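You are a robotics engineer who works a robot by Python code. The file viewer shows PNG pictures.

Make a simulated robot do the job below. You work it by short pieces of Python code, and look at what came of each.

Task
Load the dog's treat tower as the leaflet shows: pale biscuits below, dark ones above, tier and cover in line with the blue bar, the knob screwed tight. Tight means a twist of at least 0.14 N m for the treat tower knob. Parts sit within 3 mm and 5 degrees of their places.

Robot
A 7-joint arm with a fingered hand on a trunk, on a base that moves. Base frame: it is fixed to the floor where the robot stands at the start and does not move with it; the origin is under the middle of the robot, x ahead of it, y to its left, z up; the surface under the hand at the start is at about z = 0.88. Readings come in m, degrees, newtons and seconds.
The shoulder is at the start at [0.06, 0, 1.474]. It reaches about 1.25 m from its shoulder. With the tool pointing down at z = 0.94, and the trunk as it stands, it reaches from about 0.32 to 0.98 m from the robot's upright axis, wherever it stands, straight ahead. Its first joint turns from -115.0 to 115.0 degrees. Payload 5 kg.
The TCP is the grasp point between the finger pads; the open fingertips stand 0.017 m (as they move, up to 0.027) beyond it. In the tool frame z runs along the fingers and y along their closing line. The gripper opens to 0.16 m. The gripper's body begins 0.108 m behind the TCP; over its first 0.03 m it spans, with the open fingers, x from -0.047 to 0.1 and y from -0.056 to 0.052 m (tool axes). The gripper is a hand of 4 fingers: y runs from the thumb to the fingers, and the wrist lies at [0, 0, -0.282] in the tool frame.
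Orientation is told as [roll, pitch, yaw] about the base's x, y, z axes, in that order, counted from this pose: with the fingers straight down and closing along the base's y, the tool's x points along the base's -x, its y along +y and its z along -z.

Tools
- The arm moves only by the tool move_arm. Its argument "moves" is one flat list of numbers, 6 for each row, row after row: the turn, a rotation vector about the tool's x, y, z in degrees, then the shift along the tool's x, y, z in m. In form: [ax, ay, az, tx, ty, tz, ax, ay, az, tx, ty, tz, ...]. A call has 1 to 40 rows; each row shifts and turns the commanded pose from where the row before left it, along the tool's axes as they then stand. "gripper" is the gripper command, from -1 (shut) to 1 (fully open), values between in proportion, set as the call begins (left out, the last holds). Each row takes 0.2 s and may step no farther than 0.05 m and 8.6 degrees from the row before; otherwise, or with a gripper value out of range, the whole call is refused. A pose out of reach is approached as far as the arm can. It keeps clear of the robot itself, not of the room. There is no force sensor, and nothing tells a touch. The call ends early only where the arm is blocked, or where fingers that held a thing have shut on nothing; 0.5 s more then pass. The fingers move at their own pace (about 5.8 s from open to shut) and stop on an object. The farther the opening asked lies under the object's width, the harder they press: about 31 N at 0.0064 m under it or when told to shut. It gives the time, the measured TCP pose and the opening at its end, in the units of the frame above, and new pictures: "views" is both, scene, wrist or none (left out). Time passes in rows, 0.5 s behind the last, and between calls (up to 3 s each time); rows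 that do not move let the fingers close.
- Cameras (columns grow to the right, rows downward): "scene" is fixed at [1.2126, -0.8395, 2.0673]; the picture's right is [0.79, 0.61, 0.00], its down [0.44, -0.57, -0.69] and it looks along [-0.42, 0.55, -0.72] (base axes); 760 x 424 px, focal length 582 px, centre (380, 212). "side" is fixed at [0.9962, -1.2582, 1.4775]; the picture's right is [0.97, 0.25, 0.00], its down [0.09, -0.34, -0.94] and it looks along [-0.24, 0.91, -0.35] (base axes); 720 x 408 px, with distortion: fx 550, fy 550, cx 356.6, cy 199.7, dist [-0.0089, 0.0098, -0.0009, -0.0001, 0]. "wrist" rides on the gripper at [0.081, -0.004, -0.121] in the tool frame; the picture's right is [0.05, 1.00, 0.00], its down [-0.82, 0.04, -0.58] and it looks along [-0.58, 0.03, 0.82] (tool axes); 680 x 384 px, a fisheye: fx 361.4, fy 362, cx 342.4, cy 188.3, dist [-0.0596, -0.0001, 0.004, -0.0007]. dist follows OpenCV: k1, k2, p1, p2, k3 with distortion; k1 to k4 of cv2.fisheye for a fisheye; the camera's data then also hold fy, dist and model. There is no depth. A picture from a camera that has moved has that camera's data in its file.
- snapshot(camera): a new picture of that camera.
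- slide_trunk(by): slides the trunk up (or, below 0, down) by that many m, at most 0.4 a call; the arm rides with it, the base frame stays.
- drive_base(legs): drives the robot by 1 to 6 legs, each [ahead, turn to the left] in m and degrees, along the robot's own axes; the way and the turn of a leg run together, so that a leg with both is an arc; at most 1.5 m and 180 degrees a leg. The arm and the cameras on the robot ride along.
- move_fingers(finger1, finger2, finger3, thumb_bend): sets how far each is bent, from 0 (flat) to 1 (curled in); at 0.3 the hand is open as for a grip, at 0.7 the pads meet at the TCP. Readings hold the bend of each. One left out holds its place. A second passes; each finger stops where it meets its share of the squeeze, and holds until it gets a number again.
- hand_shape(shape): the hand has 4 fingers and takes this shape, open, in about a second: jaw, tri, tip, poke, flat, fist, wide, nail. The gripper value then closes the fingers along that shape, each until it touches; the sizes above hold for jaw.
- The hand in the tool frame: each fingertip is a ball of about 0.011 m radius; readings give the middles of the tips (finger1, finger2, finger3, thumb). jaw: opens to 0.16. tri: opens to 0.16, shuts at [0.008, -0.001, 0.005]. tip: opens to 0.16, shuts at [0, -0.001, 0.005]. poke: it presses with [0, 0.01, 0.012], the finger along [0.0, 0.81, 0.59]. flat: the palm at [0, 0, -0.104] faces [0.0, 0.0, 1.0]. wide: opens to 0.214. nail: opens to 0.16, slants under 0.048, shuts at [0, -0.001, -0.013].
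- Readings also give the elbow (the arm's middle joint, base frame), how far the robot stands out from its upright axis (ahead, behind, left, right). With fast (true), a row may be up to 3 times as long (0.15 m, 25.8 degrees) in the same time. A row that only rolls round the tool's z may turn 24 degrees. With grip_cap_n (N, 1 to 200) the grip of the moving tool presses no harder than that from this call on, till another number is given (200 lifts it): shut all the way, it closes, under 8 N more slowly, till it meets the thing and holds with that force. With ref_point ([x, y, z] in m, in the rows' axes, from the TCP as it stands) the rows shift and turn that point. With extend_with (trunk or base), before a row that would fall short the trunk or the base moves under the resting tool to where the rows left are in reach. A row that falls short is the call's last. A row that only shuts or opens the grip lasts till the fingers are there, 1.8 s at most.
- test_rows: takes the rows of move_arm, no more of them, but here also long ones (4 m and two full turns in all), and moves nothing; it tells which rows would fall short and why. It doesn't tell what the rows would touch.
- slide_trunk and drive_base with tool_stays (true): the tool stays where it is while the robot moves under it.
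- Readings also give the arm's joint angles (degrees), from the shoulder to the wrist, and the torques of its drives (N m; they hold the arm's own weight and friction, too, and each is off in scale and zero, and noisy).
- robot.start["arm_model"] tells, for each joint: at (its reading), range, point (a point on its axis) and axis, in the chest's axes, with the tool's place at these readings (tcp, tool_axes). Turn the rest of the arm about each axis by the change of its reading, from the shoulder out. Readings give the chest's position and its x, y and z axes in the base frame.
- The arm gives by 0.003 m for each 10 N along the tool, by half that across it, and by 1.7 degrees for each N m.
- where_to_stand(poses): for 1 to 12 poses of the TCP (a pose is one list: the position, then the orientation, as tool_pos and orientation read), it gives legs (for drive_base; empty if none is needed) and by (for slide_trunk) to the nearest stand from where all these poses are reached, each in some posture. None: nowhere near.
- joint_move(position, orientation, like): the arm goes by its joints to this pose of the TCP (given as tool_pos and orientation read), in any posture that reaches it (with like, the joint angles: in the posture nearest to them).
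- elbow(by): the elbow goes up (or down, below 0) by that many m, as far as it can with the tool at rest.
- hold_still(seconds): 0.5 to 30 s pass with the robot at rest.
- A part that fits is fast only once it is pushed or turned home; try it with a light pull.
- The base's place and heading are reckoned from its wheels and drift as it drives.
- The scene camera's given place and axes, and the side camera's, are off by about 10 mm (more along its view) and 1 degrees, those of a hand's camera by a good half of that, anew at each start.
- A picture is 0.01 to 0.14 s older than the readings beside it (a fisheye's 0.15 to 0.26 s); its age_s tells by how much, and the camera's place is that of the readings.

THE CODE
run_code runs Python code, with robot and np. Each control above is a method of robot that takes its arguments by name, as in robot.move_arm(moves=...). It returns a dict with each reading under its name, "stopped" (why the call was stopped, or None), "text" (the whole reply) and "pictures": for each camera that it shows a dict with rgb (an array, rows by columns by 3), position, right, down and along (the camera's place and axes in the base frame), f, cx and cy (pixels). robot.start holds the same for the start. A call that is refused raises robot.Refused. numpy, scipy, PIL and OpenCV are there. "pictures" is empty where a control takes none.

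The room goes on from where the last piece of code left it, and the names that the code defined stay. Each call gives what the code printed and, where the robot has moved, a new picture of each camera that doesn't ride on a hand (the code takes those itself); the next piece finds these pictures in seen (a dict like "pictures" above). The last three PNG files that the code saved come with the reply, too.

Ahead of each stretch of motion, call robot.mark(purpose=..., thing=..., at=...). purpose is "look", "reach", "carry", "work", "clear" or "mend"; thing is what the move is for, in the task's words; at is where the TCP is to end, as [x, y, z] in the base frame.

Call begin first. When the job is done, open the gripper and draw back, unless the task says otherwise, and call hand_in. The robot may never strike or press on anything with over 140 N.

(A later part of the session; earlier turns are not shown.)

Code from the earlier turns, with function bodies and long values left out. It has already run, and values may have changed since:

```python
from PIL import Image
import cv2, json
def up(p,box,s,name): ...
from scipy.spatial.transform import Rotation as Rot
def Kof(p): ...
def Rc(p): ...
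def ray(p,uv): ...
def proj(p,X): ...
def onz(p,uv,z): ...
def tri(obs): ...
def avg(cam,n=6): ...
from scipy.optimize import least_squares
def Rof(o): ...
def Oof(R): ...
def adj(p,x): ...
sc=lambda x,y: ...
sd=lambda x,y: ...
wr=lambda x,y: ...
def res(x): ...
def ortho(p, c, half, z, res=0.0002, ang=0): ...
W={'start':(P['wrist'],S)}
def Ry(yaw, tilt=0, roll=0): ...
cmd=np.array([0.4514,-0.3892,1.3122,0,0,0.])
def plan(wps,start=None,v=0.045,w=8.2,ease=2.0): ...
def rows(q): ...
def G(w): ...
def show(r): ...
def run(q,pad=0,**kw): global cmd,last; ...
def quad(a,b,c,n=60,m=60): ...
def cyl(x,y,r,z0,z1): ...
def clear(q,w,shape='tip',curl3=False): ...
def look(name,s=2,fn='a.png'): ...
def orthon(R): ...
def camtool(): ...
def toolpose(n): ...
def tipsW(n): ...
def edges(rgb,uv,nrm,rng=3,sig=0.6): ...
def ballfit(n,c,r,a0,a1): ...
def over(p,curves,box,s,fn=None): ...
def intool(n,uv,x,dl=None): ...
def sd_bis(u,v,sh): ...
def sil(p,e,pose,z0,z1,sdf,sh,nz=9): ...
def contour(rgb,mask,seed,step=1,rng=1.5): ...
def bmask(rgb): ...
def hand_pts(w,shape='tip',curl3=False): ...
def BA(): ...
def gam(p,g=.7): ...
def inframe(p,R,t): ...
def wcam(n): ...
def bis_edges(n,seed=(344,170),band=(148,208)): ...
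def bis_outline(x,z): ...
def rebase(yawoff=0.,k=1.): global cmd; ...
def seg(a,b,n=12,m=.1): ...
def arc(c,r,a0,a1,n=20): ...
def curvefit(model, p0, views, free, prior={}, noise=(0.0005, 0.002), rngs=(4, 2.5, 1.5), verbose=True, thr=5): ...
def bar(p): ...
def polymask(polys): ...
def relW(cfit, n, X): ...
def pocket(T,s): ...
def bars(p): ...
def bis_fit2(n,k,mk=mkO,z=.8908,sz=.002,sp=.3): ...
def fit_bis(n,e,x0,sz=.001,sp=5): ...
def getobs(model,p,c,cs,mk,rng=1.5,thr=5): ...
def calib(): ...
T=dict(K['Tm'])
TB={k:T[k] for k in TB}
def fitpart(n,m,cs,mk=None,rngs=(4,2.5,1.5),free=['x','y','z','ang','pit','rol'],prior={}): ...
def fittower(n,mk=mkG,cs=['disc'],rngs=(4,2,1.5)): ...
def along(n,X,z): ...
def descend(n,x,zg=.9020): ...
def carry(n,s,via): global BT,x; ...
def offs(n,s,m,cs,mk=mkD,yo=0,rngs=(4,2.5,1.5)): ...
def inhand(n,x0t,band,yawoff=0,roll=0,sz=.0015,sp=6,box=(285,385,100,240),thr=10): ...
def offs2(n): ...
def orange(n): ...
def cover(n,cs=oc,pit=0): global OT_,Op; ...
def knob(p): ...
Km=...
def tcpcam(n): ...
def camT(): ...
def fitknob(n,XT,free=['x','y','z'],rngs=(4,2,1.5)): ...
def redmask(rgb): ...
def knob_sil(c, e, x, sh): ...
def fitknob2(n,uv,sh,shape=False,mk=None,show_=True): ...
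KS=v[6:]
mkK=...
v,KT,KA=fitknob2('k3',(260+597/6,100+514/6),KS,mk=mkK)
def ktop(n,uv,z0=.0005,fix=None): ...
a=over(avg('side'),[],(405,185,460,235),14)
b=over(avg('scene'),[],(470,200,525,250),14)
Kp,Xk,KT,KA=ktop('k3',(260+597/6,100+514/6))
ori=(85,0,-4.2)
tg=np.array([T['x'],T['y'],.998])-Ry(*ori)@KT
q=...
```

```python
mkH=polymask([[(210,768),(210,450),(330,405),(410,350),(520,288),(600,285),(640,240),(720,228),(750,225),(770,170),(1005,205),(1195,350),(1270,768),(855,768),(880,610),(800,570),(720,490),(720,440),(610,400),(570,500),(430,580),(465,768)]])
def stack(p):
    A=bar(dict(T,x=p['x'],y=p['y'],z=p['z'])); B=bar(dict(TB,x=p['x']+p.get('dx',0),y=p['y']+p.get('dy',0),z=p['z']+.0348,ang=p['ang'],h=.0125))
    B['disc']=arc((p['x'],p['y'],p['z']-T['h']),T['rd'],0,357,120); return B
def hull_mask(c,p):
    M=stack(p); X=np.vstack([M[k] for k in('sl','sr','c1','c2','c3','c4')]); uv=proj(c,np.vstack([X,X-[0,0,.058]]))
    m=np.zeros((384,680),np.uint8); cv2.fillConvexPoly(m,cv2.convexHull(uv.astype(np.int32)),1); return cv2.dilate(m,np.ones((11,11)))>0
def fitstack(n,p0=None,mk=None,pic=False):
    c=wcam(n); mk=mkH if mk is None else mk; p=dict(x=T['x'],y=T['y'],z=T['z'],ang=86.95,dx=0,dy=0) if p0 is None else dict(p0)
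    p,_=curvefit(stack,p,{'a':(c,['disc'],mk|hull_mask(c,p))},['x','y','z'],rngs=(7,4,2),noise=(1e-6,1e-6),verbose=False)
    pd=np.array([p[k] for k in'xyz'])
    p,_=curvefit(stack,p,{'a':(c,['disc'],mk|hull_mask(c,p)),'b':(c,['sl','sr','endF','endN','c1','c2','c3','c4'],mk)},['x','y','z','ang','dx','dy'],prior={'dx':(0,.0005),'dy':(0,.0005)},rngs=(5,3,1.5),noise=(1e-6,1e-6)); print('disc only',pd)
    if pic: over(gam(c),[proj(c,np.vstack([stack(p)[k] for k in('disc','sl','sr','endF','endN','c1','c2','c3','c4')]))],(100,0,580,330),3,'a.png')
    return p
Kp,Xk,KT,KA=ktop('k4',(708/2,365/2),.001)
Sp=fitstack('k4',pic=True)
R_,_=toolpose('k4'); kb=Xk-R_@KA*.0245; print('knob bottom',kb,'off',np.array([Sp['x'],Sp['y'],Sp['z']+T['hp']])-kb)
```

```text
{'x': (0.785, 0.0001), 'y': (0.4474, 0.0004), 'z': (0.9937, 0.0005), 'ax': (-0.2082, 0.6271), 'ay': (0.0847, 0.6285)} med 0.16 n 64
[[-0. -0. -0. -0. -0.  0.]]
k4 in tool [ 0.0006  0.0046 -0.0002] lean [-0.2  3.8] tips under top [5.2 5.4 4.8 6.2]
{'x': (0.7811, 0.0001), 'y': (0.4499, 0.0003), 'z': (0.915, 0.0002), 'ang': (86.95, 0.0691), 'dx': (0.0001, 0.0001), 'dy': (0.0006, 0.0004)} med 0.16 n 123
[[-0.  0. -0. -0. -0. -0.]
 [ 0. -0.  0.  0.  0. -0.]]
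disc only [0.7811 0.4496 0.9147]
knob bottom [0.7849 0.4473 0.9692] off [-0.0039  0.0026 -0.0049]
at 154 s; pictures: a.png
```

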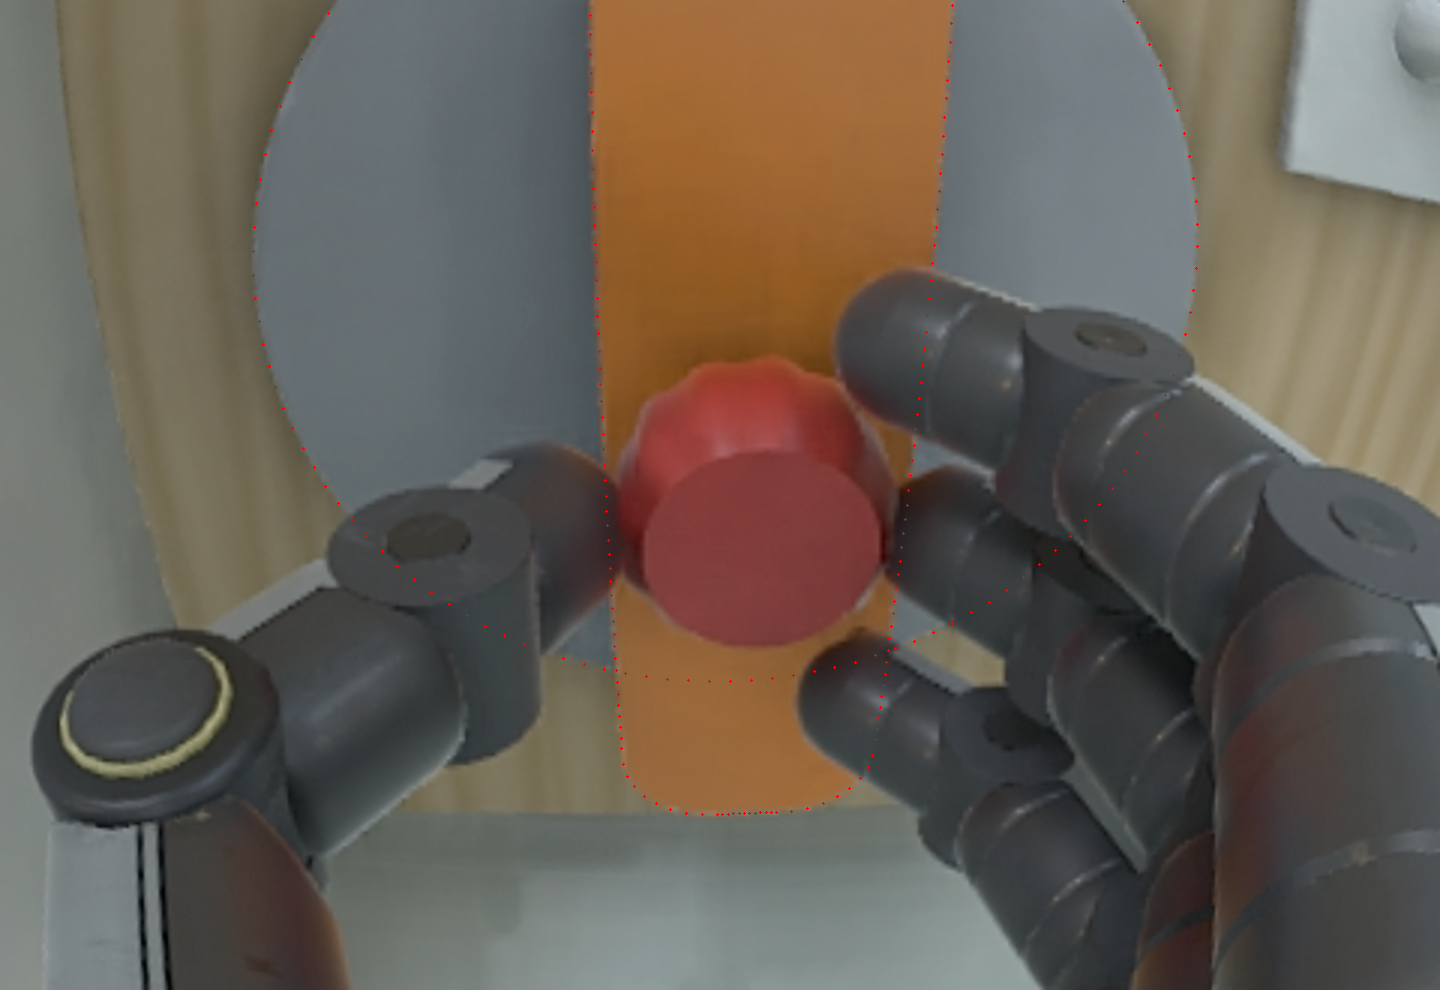

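```python
def meas(n,pic=True):
    global Kp,Xk,KT,KA,Sp
    w=look(n); R_,_=toolpose(n)
    Kp,Xk,KT,KA=ktop(n,proj(wcam(n),tcpcam(n)+R_@KT),-(KT[2]))
    Sp=fitstack(n,dict(Sp,dx=0,dy=0),pic=pic); kb=Xk-R_@KA*.0245; d=np.array([Sp['x'],Sp['y'],Sp['z']+T['hp']])-kb
    print('stud top - knob bottom',d,' axis - knob top',np.array([Sp['x'],Sp['y']])-Xk[:2],' knob bottom over cover %.1f mm'%((kb[2]-Sp['z']-.0348)*1000)); return d
b=cmd+[-.0039,.0023,0,0,0,0]
run(np.array([cmd,b+[0,0,-.001,0,0,0],b+[0,0,-.003,0,0,0]]),pad=3)
d=meas('k5'); up(avg('side'),(395,135,455,195),14,'b.png')
```

```text
t 155.9 pos [0.784, 0.448, 0.9914] ori [3.9, 0.0, 84.8] err mm [-0.2 -0.8 -1. ] deg [-0.03 -0.3  -0.2 ] w 0.0312 stop None
  tips [[0.0297, 0.0222, 0.0058], [0.0004, 0.03, 0.0069], [-0.03, 0.0244, 0.0056], [-0.0003, -0.0284, 0.0041]] bend [0.64, 0.6, 0.63, 0.62] 
  q [-26.0, 77.0, 11.0, 55.3, -10.9, 51.6, -138.9] tq [3.15, -41.46, 2.52, -7.23, -0.01, -0.11, -0.09] elbow [0.501, 0.2276, 1.5427] chest [-0.0005, 0.0009, 1.4742]
{'x': (0.7818, 0.0001), 'y': (0.4485, 0.0003), 'z': (0.9915, 0.0005), 'ax': (0.1042, 0.6217), 'ay': (1.7207, 0.6279)} med 0.14 n 66
[[ 0. -0. -0.  0.  0. -0.]]
k5 in tool [ 0.0008  0.0031 -0.0003] lean [-0.1  2.1] tips under top [5.4 6.2 5.  5.5]
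{'x': (0.7803, 0.0001), 'y': (0.4491, 0.0003), 'z': (0.9156, 0.0002), 'ang': (86.9114, 0.0728), 'dx': (0.0001, 0.0001), 'dy': (0.0007, 0.0004)} med 0.16 n 118
[[-0.  0. -0. -0. -0. -0.]
 [ 0. -0.  0.  0. -0. -0.]]
disc only [0.7804 0.4488 0.9152]
stud top - knob bottom [-0.0007  0.0005 -0.0022]  axis - knob top [-0.0015  0.0006]  knob bottom over cover 16.6 mm
at 156 s; pictures: scene, side, a.png, b.png
```

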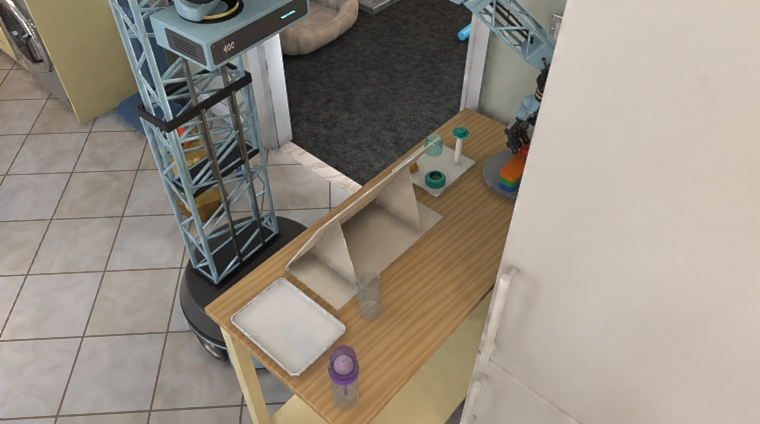

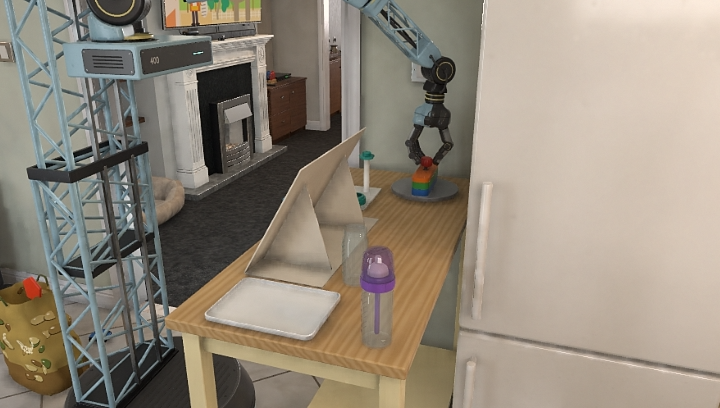

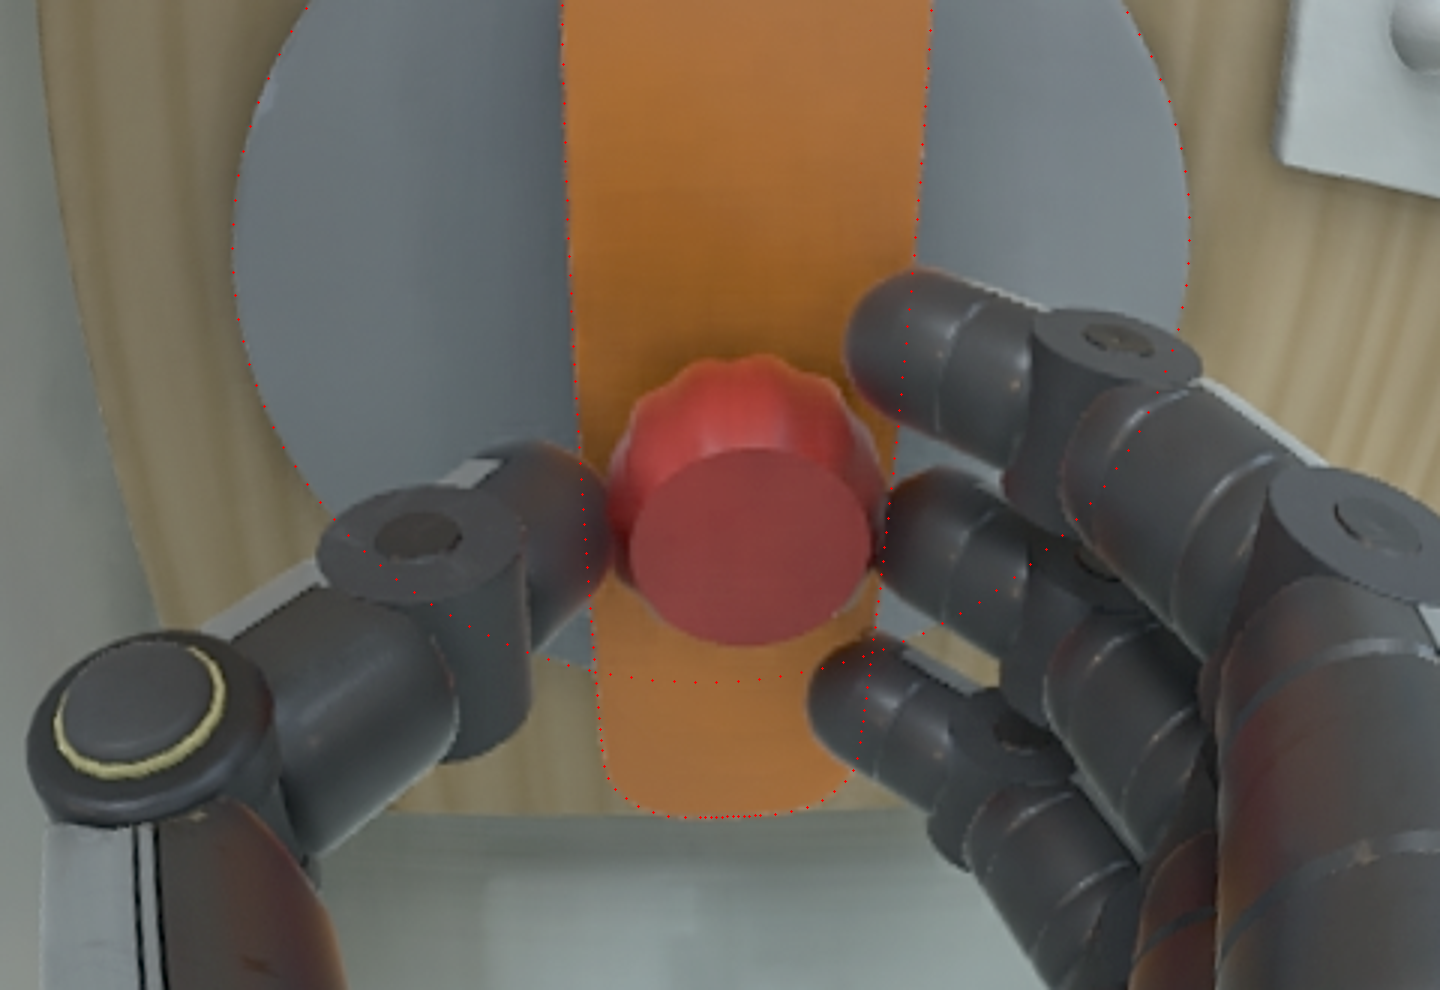

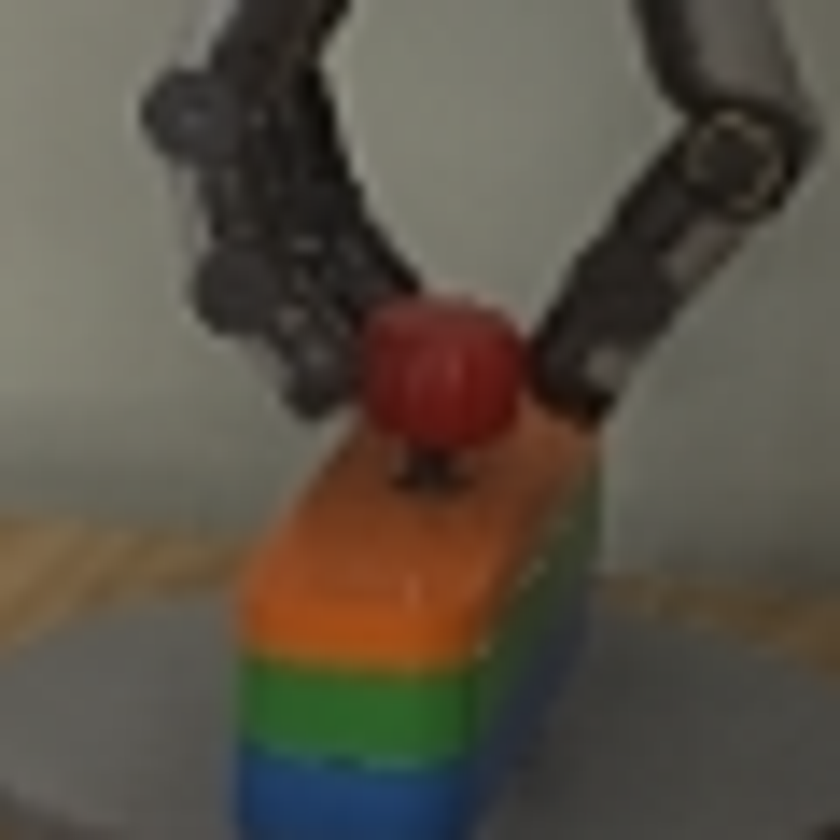

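```python
import inspect
d=meas('k6')
up(avg('side'),(395,135,455,195),14,'b.png')
up(W['k6'][0],(0,0,680,384),2,'c.png')
print(KT,KA,Sp)
```

```text
{'x': (0.7819, 0.0001), 'y': (0.4484, 0.0003), 'z': (0.9917, 0.0005), 'ax': (-0.1451, 0.6135), 'ay': (1.5204, 0.6201)} med 0.14 n 66
[[ 0. -0.  0.  0. -0.  0.]]
k6 in tool [ 0.0009  0.003  -0.0005] lean [-0.3  2.3] tips under top [5.7 6.3 5.1 5.9]
{'x': (0.7803, 0.0001), 'y': (0.4491, 0.0003), 'z': (0.9156, 0.0002), 'ang': (86.9104, 0.073), 'dx': (0.0001, 0.0001), 'dy': (0.0007, 0.0004)} med 0.16 n 118
[[ 0.  0. -0. -0. -0. -0.]
 [-0. -0.  0.  0. -0. -0.]]
disc only [0.7804 0.4488 0.9153]
stud top - knob bottom [-0.0009  0.0008 -0.0024]  axis - knob top [-0.0015  0.0007]  knob bottom over cover 16.8 mm
[ 0.0009  0.003  -0.0005] [-0.0057  0.0402 -0.9992] {'x': np.float64(0.7803462372805564), 'y': np.float64(0.4491090141645708), 'z': np.float64(0.9156096094305238), 'ang': np.float64(86.91035160618803), 'dx': np.float64(6.57519551478645e-05), 'dy': np.float64(0.0007119303425209545)}
at 156 s; pictures: a.png, b.png, c.png
```

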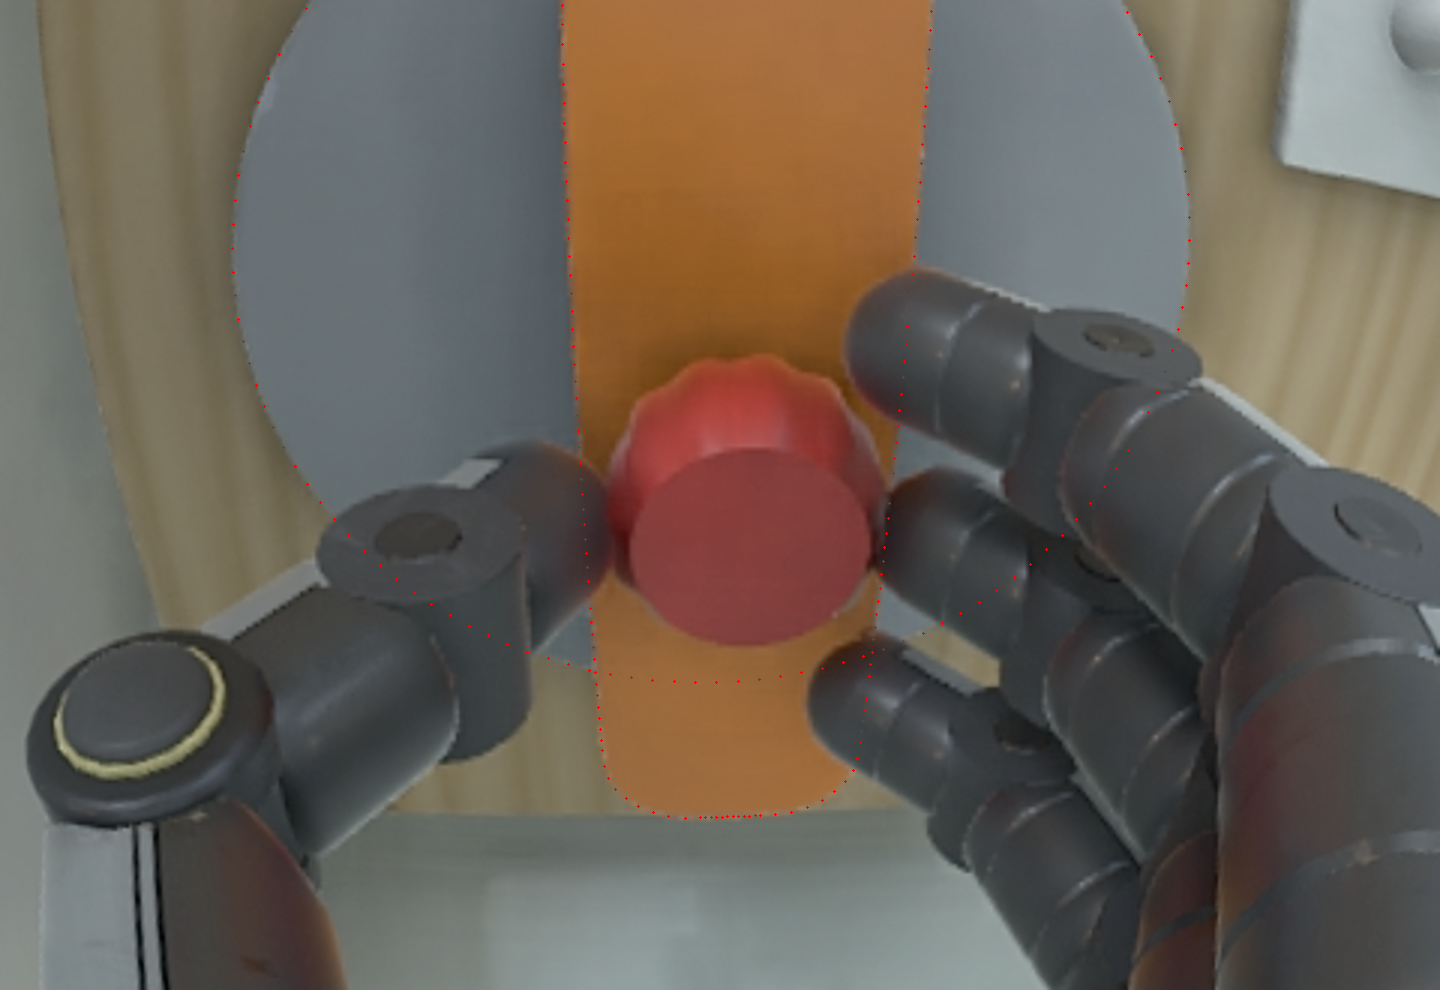

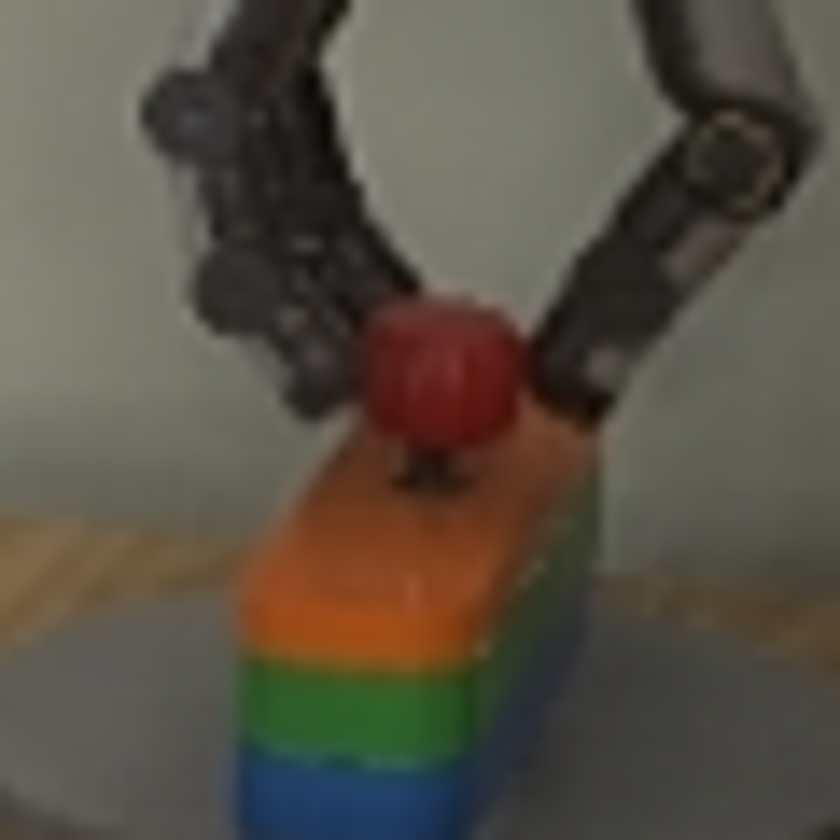

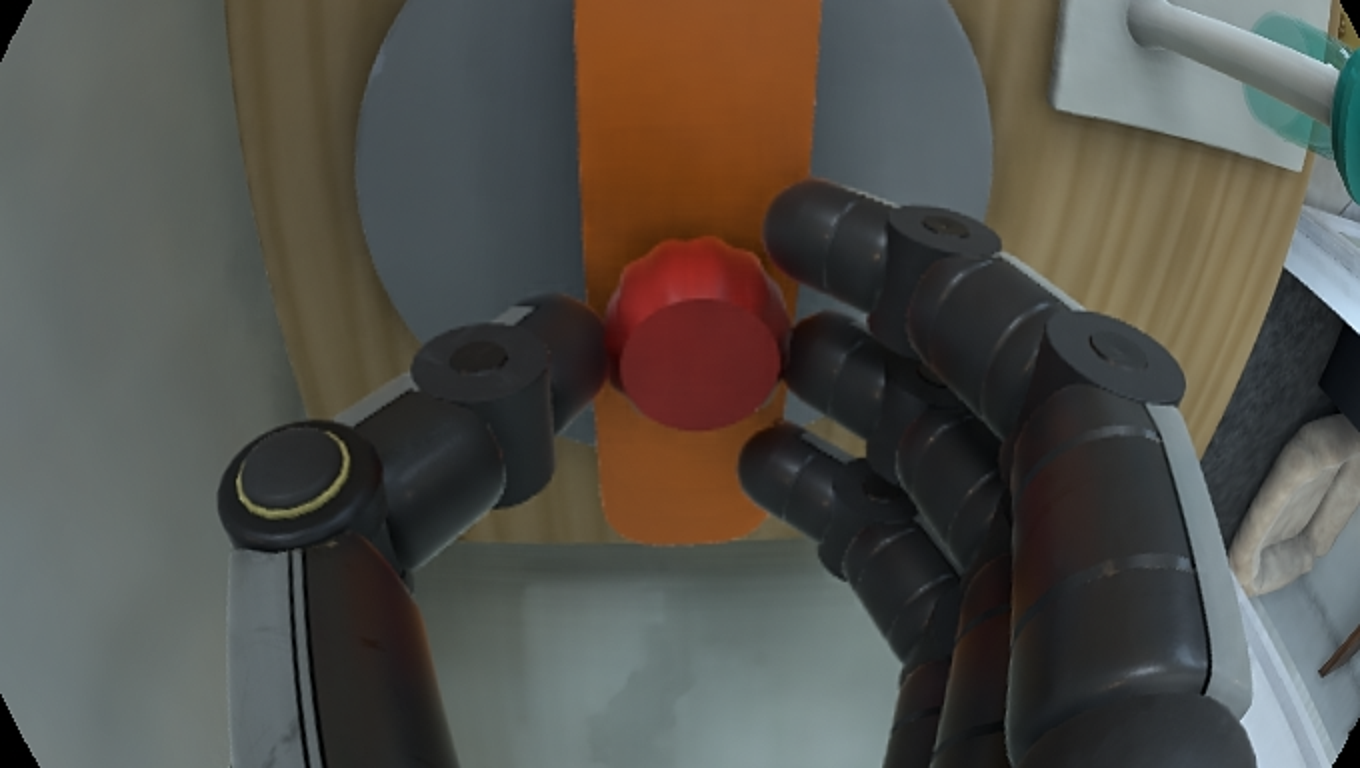

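```python
tg=cmd+np.array([-.0014,.0003,-.006,0,0,1.8])
robot.mark(purpose='carry',thing='treat tower knob',at=[float(x) for x in tg[:3]])
q=np.array([cmd,cmd+np.array([-.0012,.0003,-.001,0,0,1.5]),cmd+np.array([-.0014,.0003,-.0025,0,0,1.8]),cmd+np.array([-.0014,.0003,-.0045,0,0,1.8]),tg])
run(q,pad=2)
d=meas('k7')
up(avg('side'),(395,135,455,195),14,'b.png')
```

```text
t 157.6 pos [0.7833, 0.449, 0.9858] ori [2.5, 0.1, 84.7] err mm [ 0.5 -0.1 -0.6] deg [-0.09  0.11 -0.3 ] w 0.0288 stop None
  tips [[0.0297, 0.0222, 0.0058], [0.0004, 0.03, 0.0069], [-0.0307, 0.0228, 0.0058], [-0.0001, -0.0276, 0.004]] bend [0.64, 0.6, 0.64, 0.63] 
  q [-26.5, 76.7, 10.3, 56.7, -11.4, 49.4, -138.0] tq [4.5, -41.46, 1.28, -8.38, -0.45, -0.42, -0.07] elbow [0.4999, 0.227, 1.5462] chest [-0.0006, 0.001, 1.4742]
{'x': (0.7783, 0.0001), 'y': (0.4498, 0.0004), 'z': (0.9837, 0.0005), 'ax': (-0.2956, 0.6315), 'ay': (0.2106, 0.6289)} med 0.15 n 66
[[ 0.  0.  0.  0.  0. -0.]]
k7 in tool [-0.      0.0038  0.001 ] lean [-0.3  2.3] tips under top [4.2 4.9 3.9 4.3]
{'x': (0.7783, 0.0001), 'y': (0.4494, 0.0003), 'z': (0.915, 0.0002), 'ang': (87.0119, 0.0693), 'dx': (0.0002, 0.0001), 'dy': (0.0008, 0.0004)} med 0.14 n 118
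[[-0.  0. -0. -0. -0. -0.]
 [ 0. -0.  0.  0.  0.  0.]]
disc only [0.7784 0.4491 0.9148]
stud top - knob bottom [ 0.0001 -0.0003  0.0051]  axis - knob top [ 0.0001 -0.0004]  knob bottom over cover 9.3 mm
at 158 s; pictures: scene, side, a.png, b.png
```

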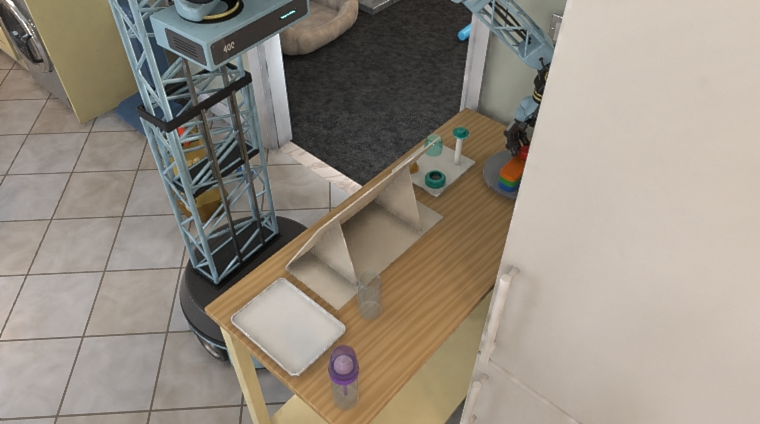

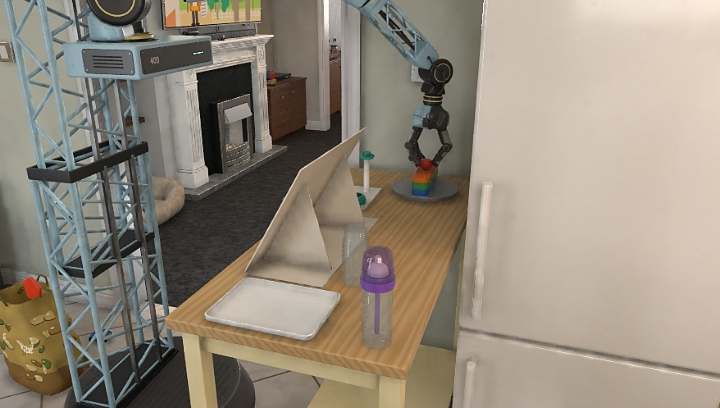

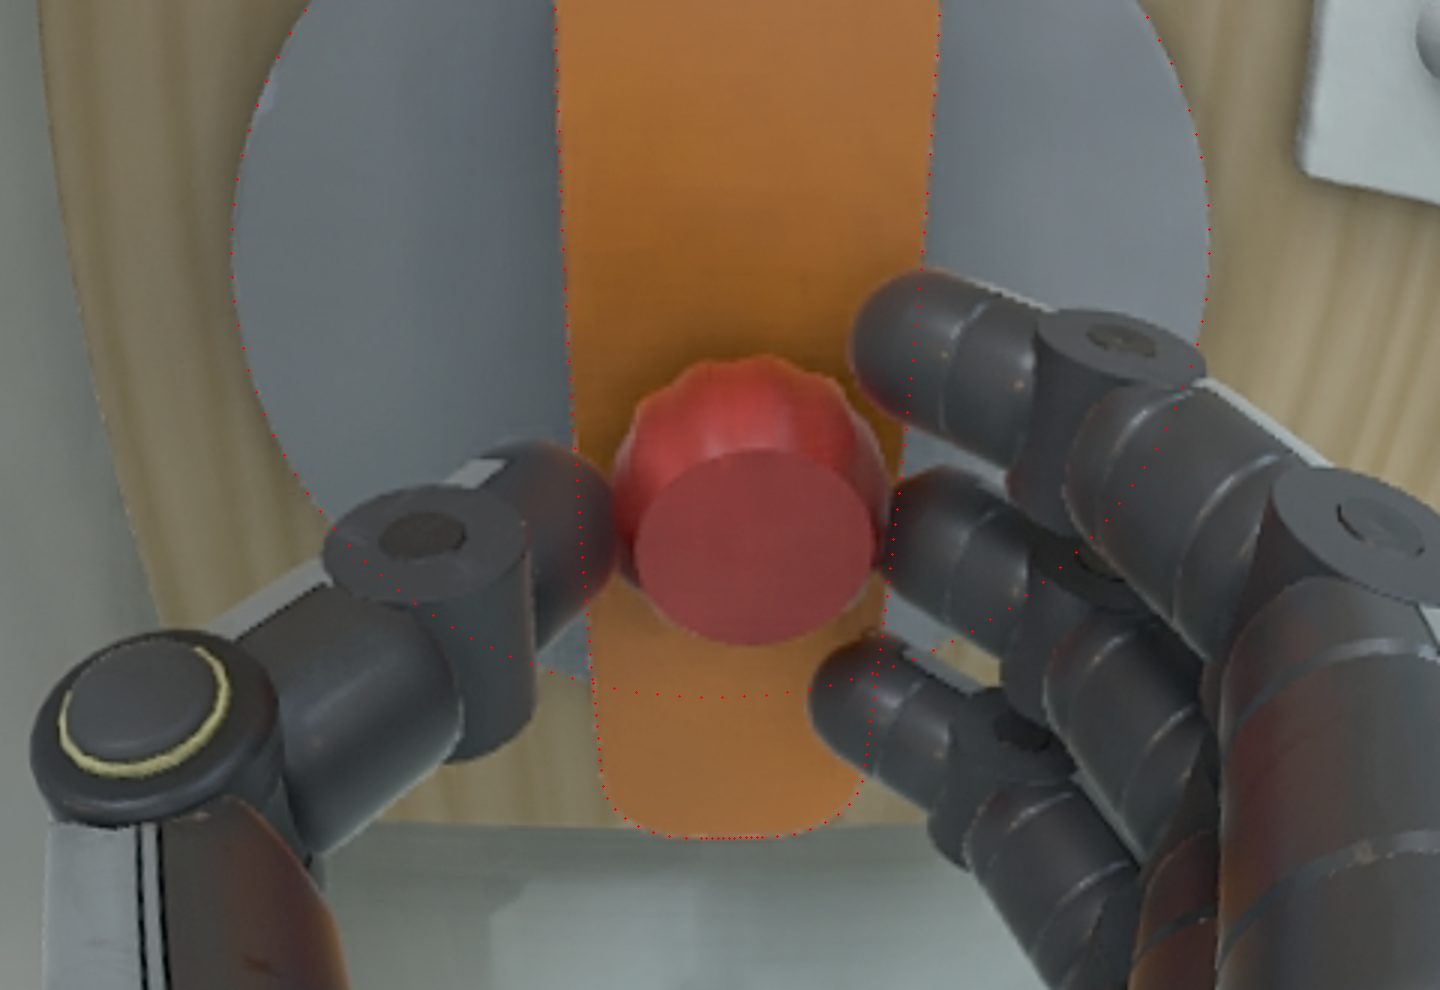

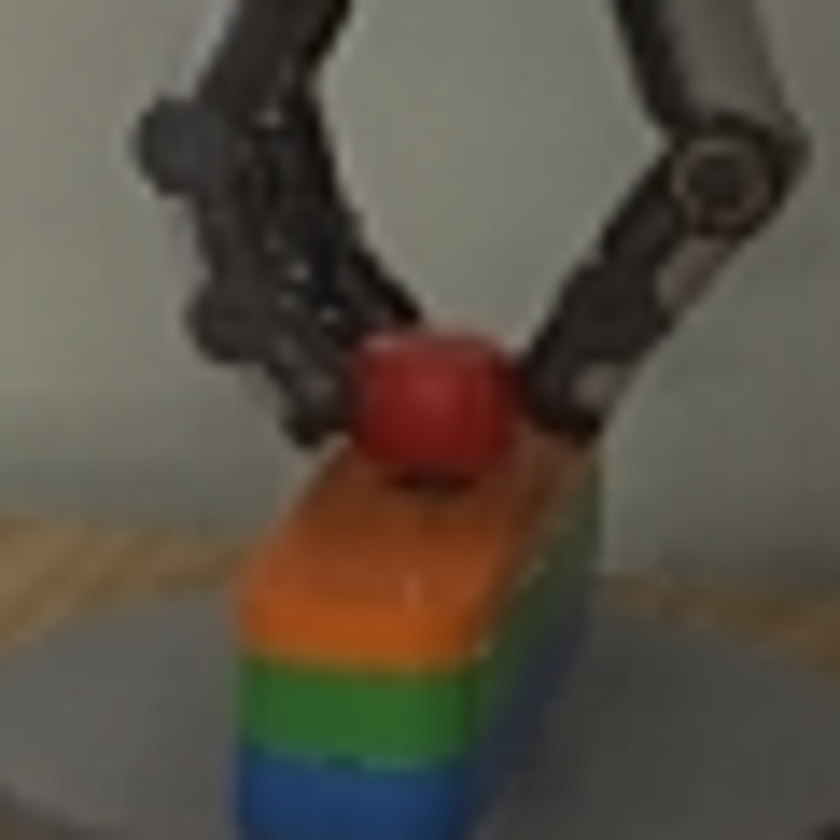

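```python
tg=cmd+np.array([0,0,-.0035,0,0,0])
robot.mark(purpose='carry',thing='treat tower knob',at=[float(x) for x in tg[:3]])
q=np.array([cmd,(cmd+tg)/2,tg])
run(q,pad=3)
d=meas('k8')
up(avg('side'),(395,135,455,195),14,'b.png')
```

```text
t 159.1 pos [0.7843, 0.4488, 0.9846] ori [2.5, 0.1, 84.7] err mm [ 1.5 -0.3  1.7] deg [-0.09  0.11 -0.3 ] w 0.03 stop None
  tips [[0.0304, 0.0235, 0.0052], [0.0004, 0.03, 0.0069], [-0.0307, 0.0228, 0.0058], [-0.0004, -0.027, 0.0041]] bend [0.64, 0.6, 0.64, 0.62] 
  q [-26.5, 77.0, 10.4, 56.4, -11.4, 49.4, -138.0] tq [2.32, -39.41, 1.77, -6.67, -0.23, -0.73, -0.06] elbow [0.4982, 0.2275, 1.5487] chest [-0.0009, 0.0007, 1.4742]
{'x': (0.7787, 0.0001), 'y': (0.4495, 0.0003), 'z': (0.9843, 0.0005), 'ax': (-0.2943, 0.6141), 'ay': (-0.2898, 0.6182)} med 0.14 n 66
[[ 0.  0.  0. -0. -0.  0.]]
k8 in tool [ 0.0003  0.0044 -0.0004] lean [-0.3  2.9] tips under top [4.8 6.  5.1 6.1]
{'x': (0.7788, 0.0001), 'y': (0.4493, 0.0003), 'z': (0.9156, 0.0002), 'ang': (87.0591, 0.0692), 'dx': (0.0003, 0.0001), 'dy': (0.0009, 0.0004)} med 0.15 n 118
[[-0.  0. -0. -0. -0. -0.]
 [ 0. -0.  0.  0.  0.  0.]]
disc only [0.7788 0.4489 0.9152]
stud top - knob bottom [-0.0001 -0.0001  0.005 ]  axis - knob top [ 0.     -0.0003]  knob bottom over cover 9.4 mm
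at 159 s; pictures: scene, side, a.png, b.png
```

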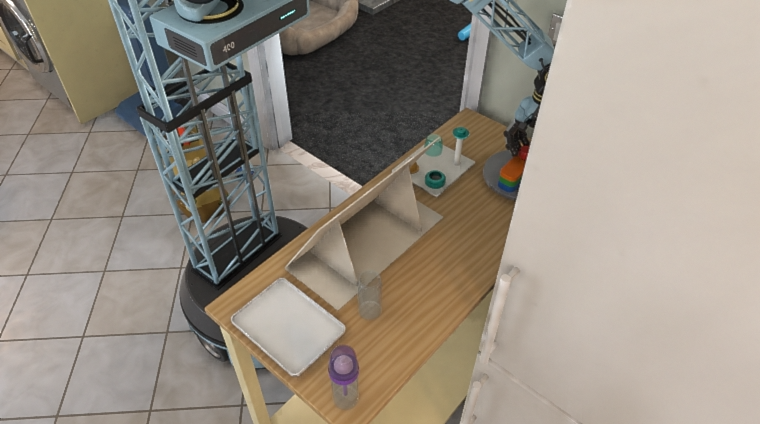

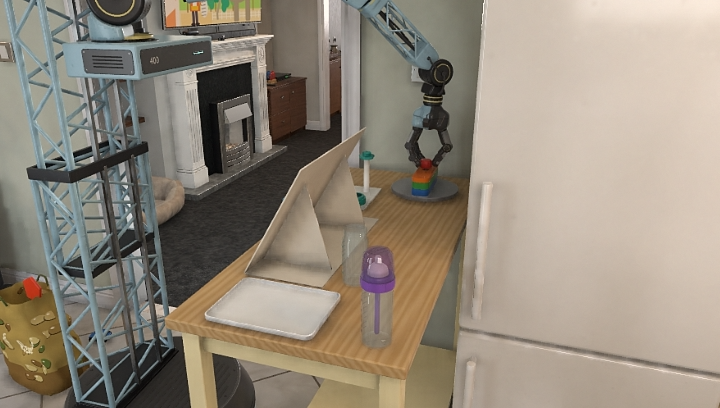

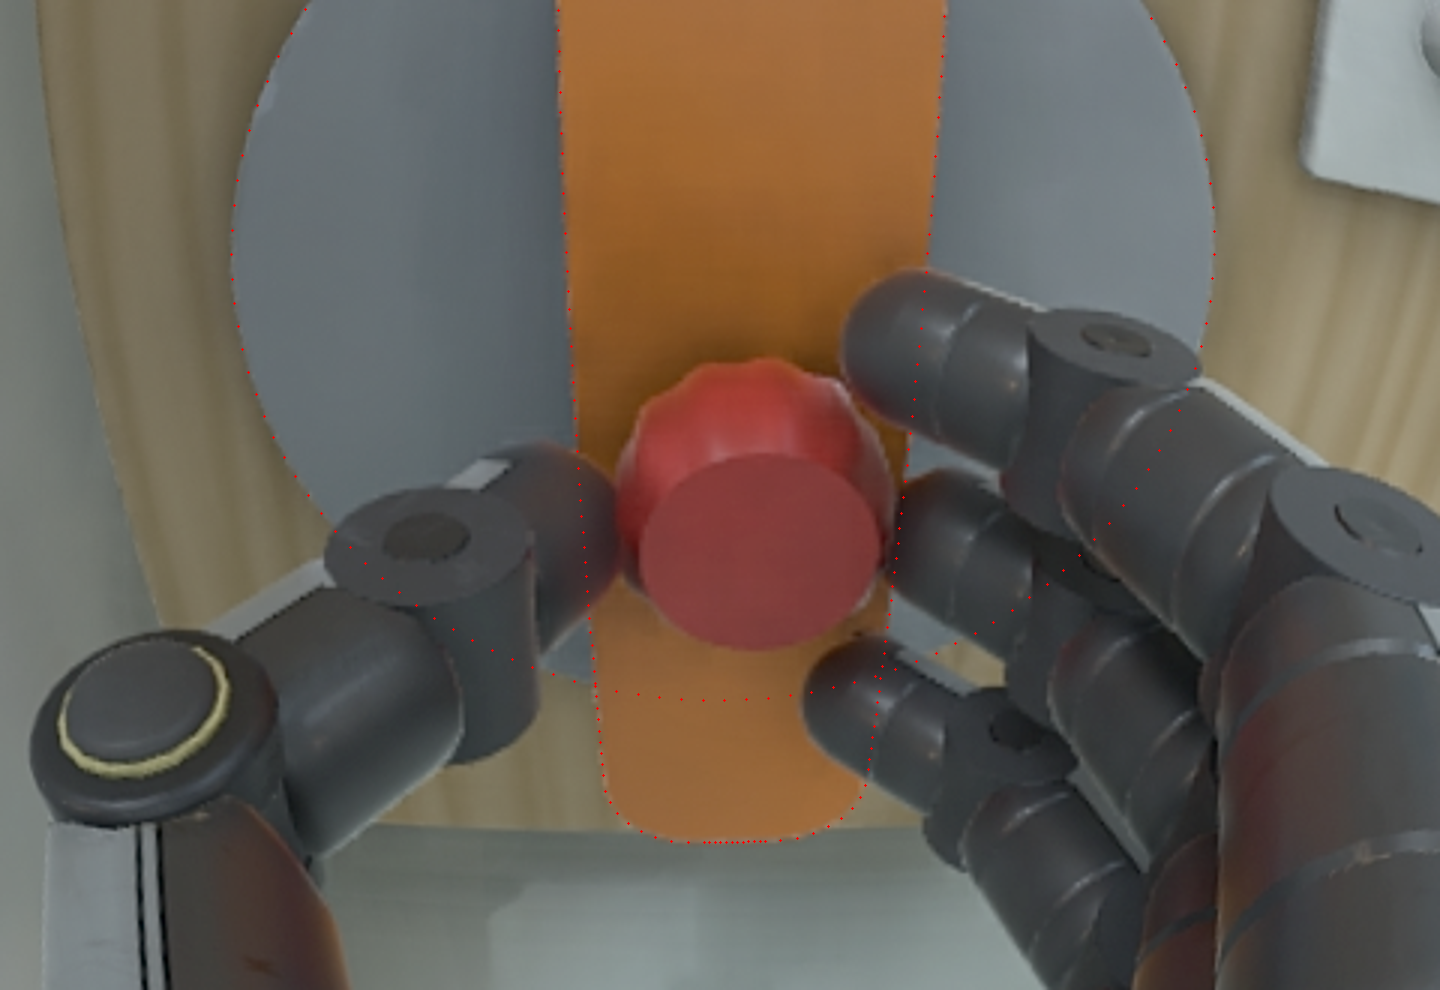

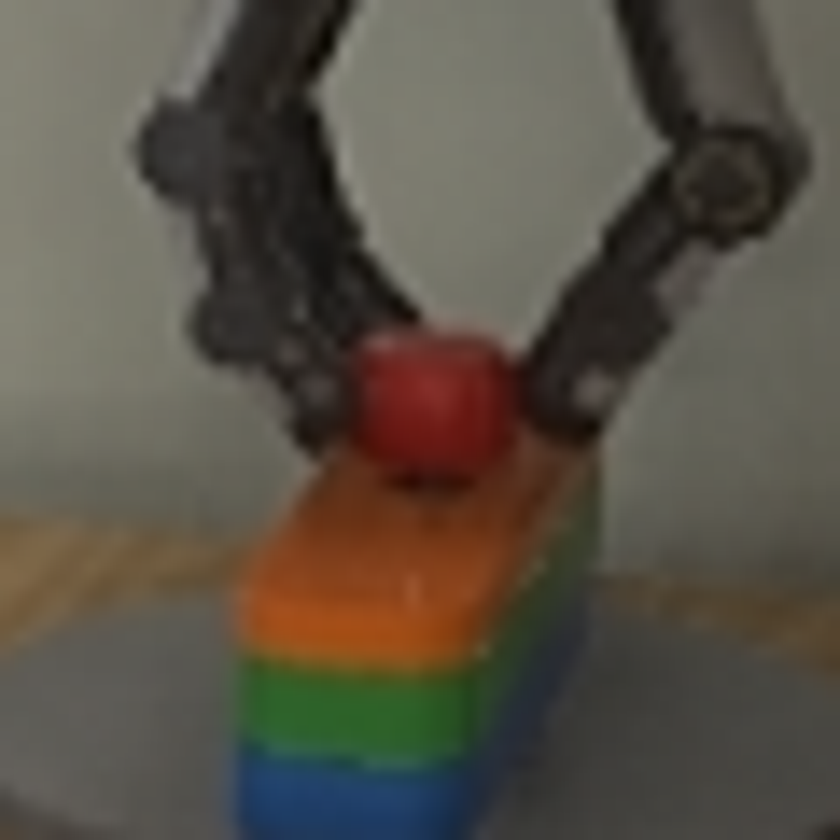

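```python
KTt=np.array([.001,.0038,0.])
AX=cmd[:3]+Ry(*cmd[3:])@KTt+np.array([.0005,0,0]); print(AX)
def turn(dyaw,dz,roll=None,w=8.3,dA=(0,0)):
    global AX
    q=plan([[*cmd[:3],cmd[3]+dyaw,0,cmd[5] if roll is None else roll]],w=w,ease=1.0)
    for a in q[1:]:
        f=(a[3]-cmd[3])/dyaw
        a[:3]=AX+f*np.array([dA[0],dA[1],dz])-Ry(*a[3:])@KTt
    return q
q=turn(-120,-.0008)
print(len(q),clear(q,.03,'jaw'))
robot.mark(purpose='work',thing='treat tower knob',at=[float(x) for x in q[-1][:3]])
run(q,pad=1); AX=cmd[:3]+Ry(*cmd[3:])@KTt
d=meas('k9')
up(avg('side'),(395,135,455,195),14,'b.png')
```

```text
[0.7794 0.4484 0.9831]
17 {}
t 163.0 pos [0.7813, 0.4445, 0.9828] ori [2.4, -0.2, -35.0] err mm [ 3.3 -0.2  0.7] deg [-0.11 -0.16 -0.  ] w 0.0308 stop None
  tips [[0.0302, 0.0232, 0.006], [-0.0001, 0.0289, 0.0068], [-0.0307, 0.0228, 0.0058], [0.0002, -0.0281, 0.0042]] bend [0.64, 0.6, 0.64, 0.62] 
  q [-38.4, 74.4, -13.4, 63.5, 20.5, 41.9, -35.2] tq [-0.69, -39.26, -1.19, -4.87, 0.66, 0.06, -0.13] elbow [0.451, 0.2954, 1.5683] chest [0.0011, 0.0002, 1.4752]
{'x': (0.7815, 0.0003), 'y': (0.4477, 0.0002), 'z': (0.9837, 0.0005), 'ax': (0.2083, 0.6224), 'ay': (0.0446, 0.6177)} med 0.18 n 65
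[[ 0.  0. -0.  0.  0. -0.]]
k9 in tool [ 0.0002  0.0029 -0.0003] lean [-0.4  2.2] tips under top [5.8 6.1 5.1 5.7]
{'x': (0.782, 0.0002), 'y': (0.4472, 0.0003), 'z': (0.9153, 0.0003), 'ang': (86.988, 0.0708), 'dx': (0.0005, 0.0002), 'dy': (0.0005, 0.0004)} med 0.15 n 117
[[ 0.  0.  0. -0.  0.  0.]
 [-0. -0. -0. -0. -0.  0.]]
disc only [0.7821 0.4469 0.9148]
stud top - knob bottom [ 0.0006 -0.0006  0.0053]  axis - knob top [ 0.0006 -0.0005]  knob bottom over cover 9.2 mm
at 163 s; pictures: scene, side, a.png, b.png
```

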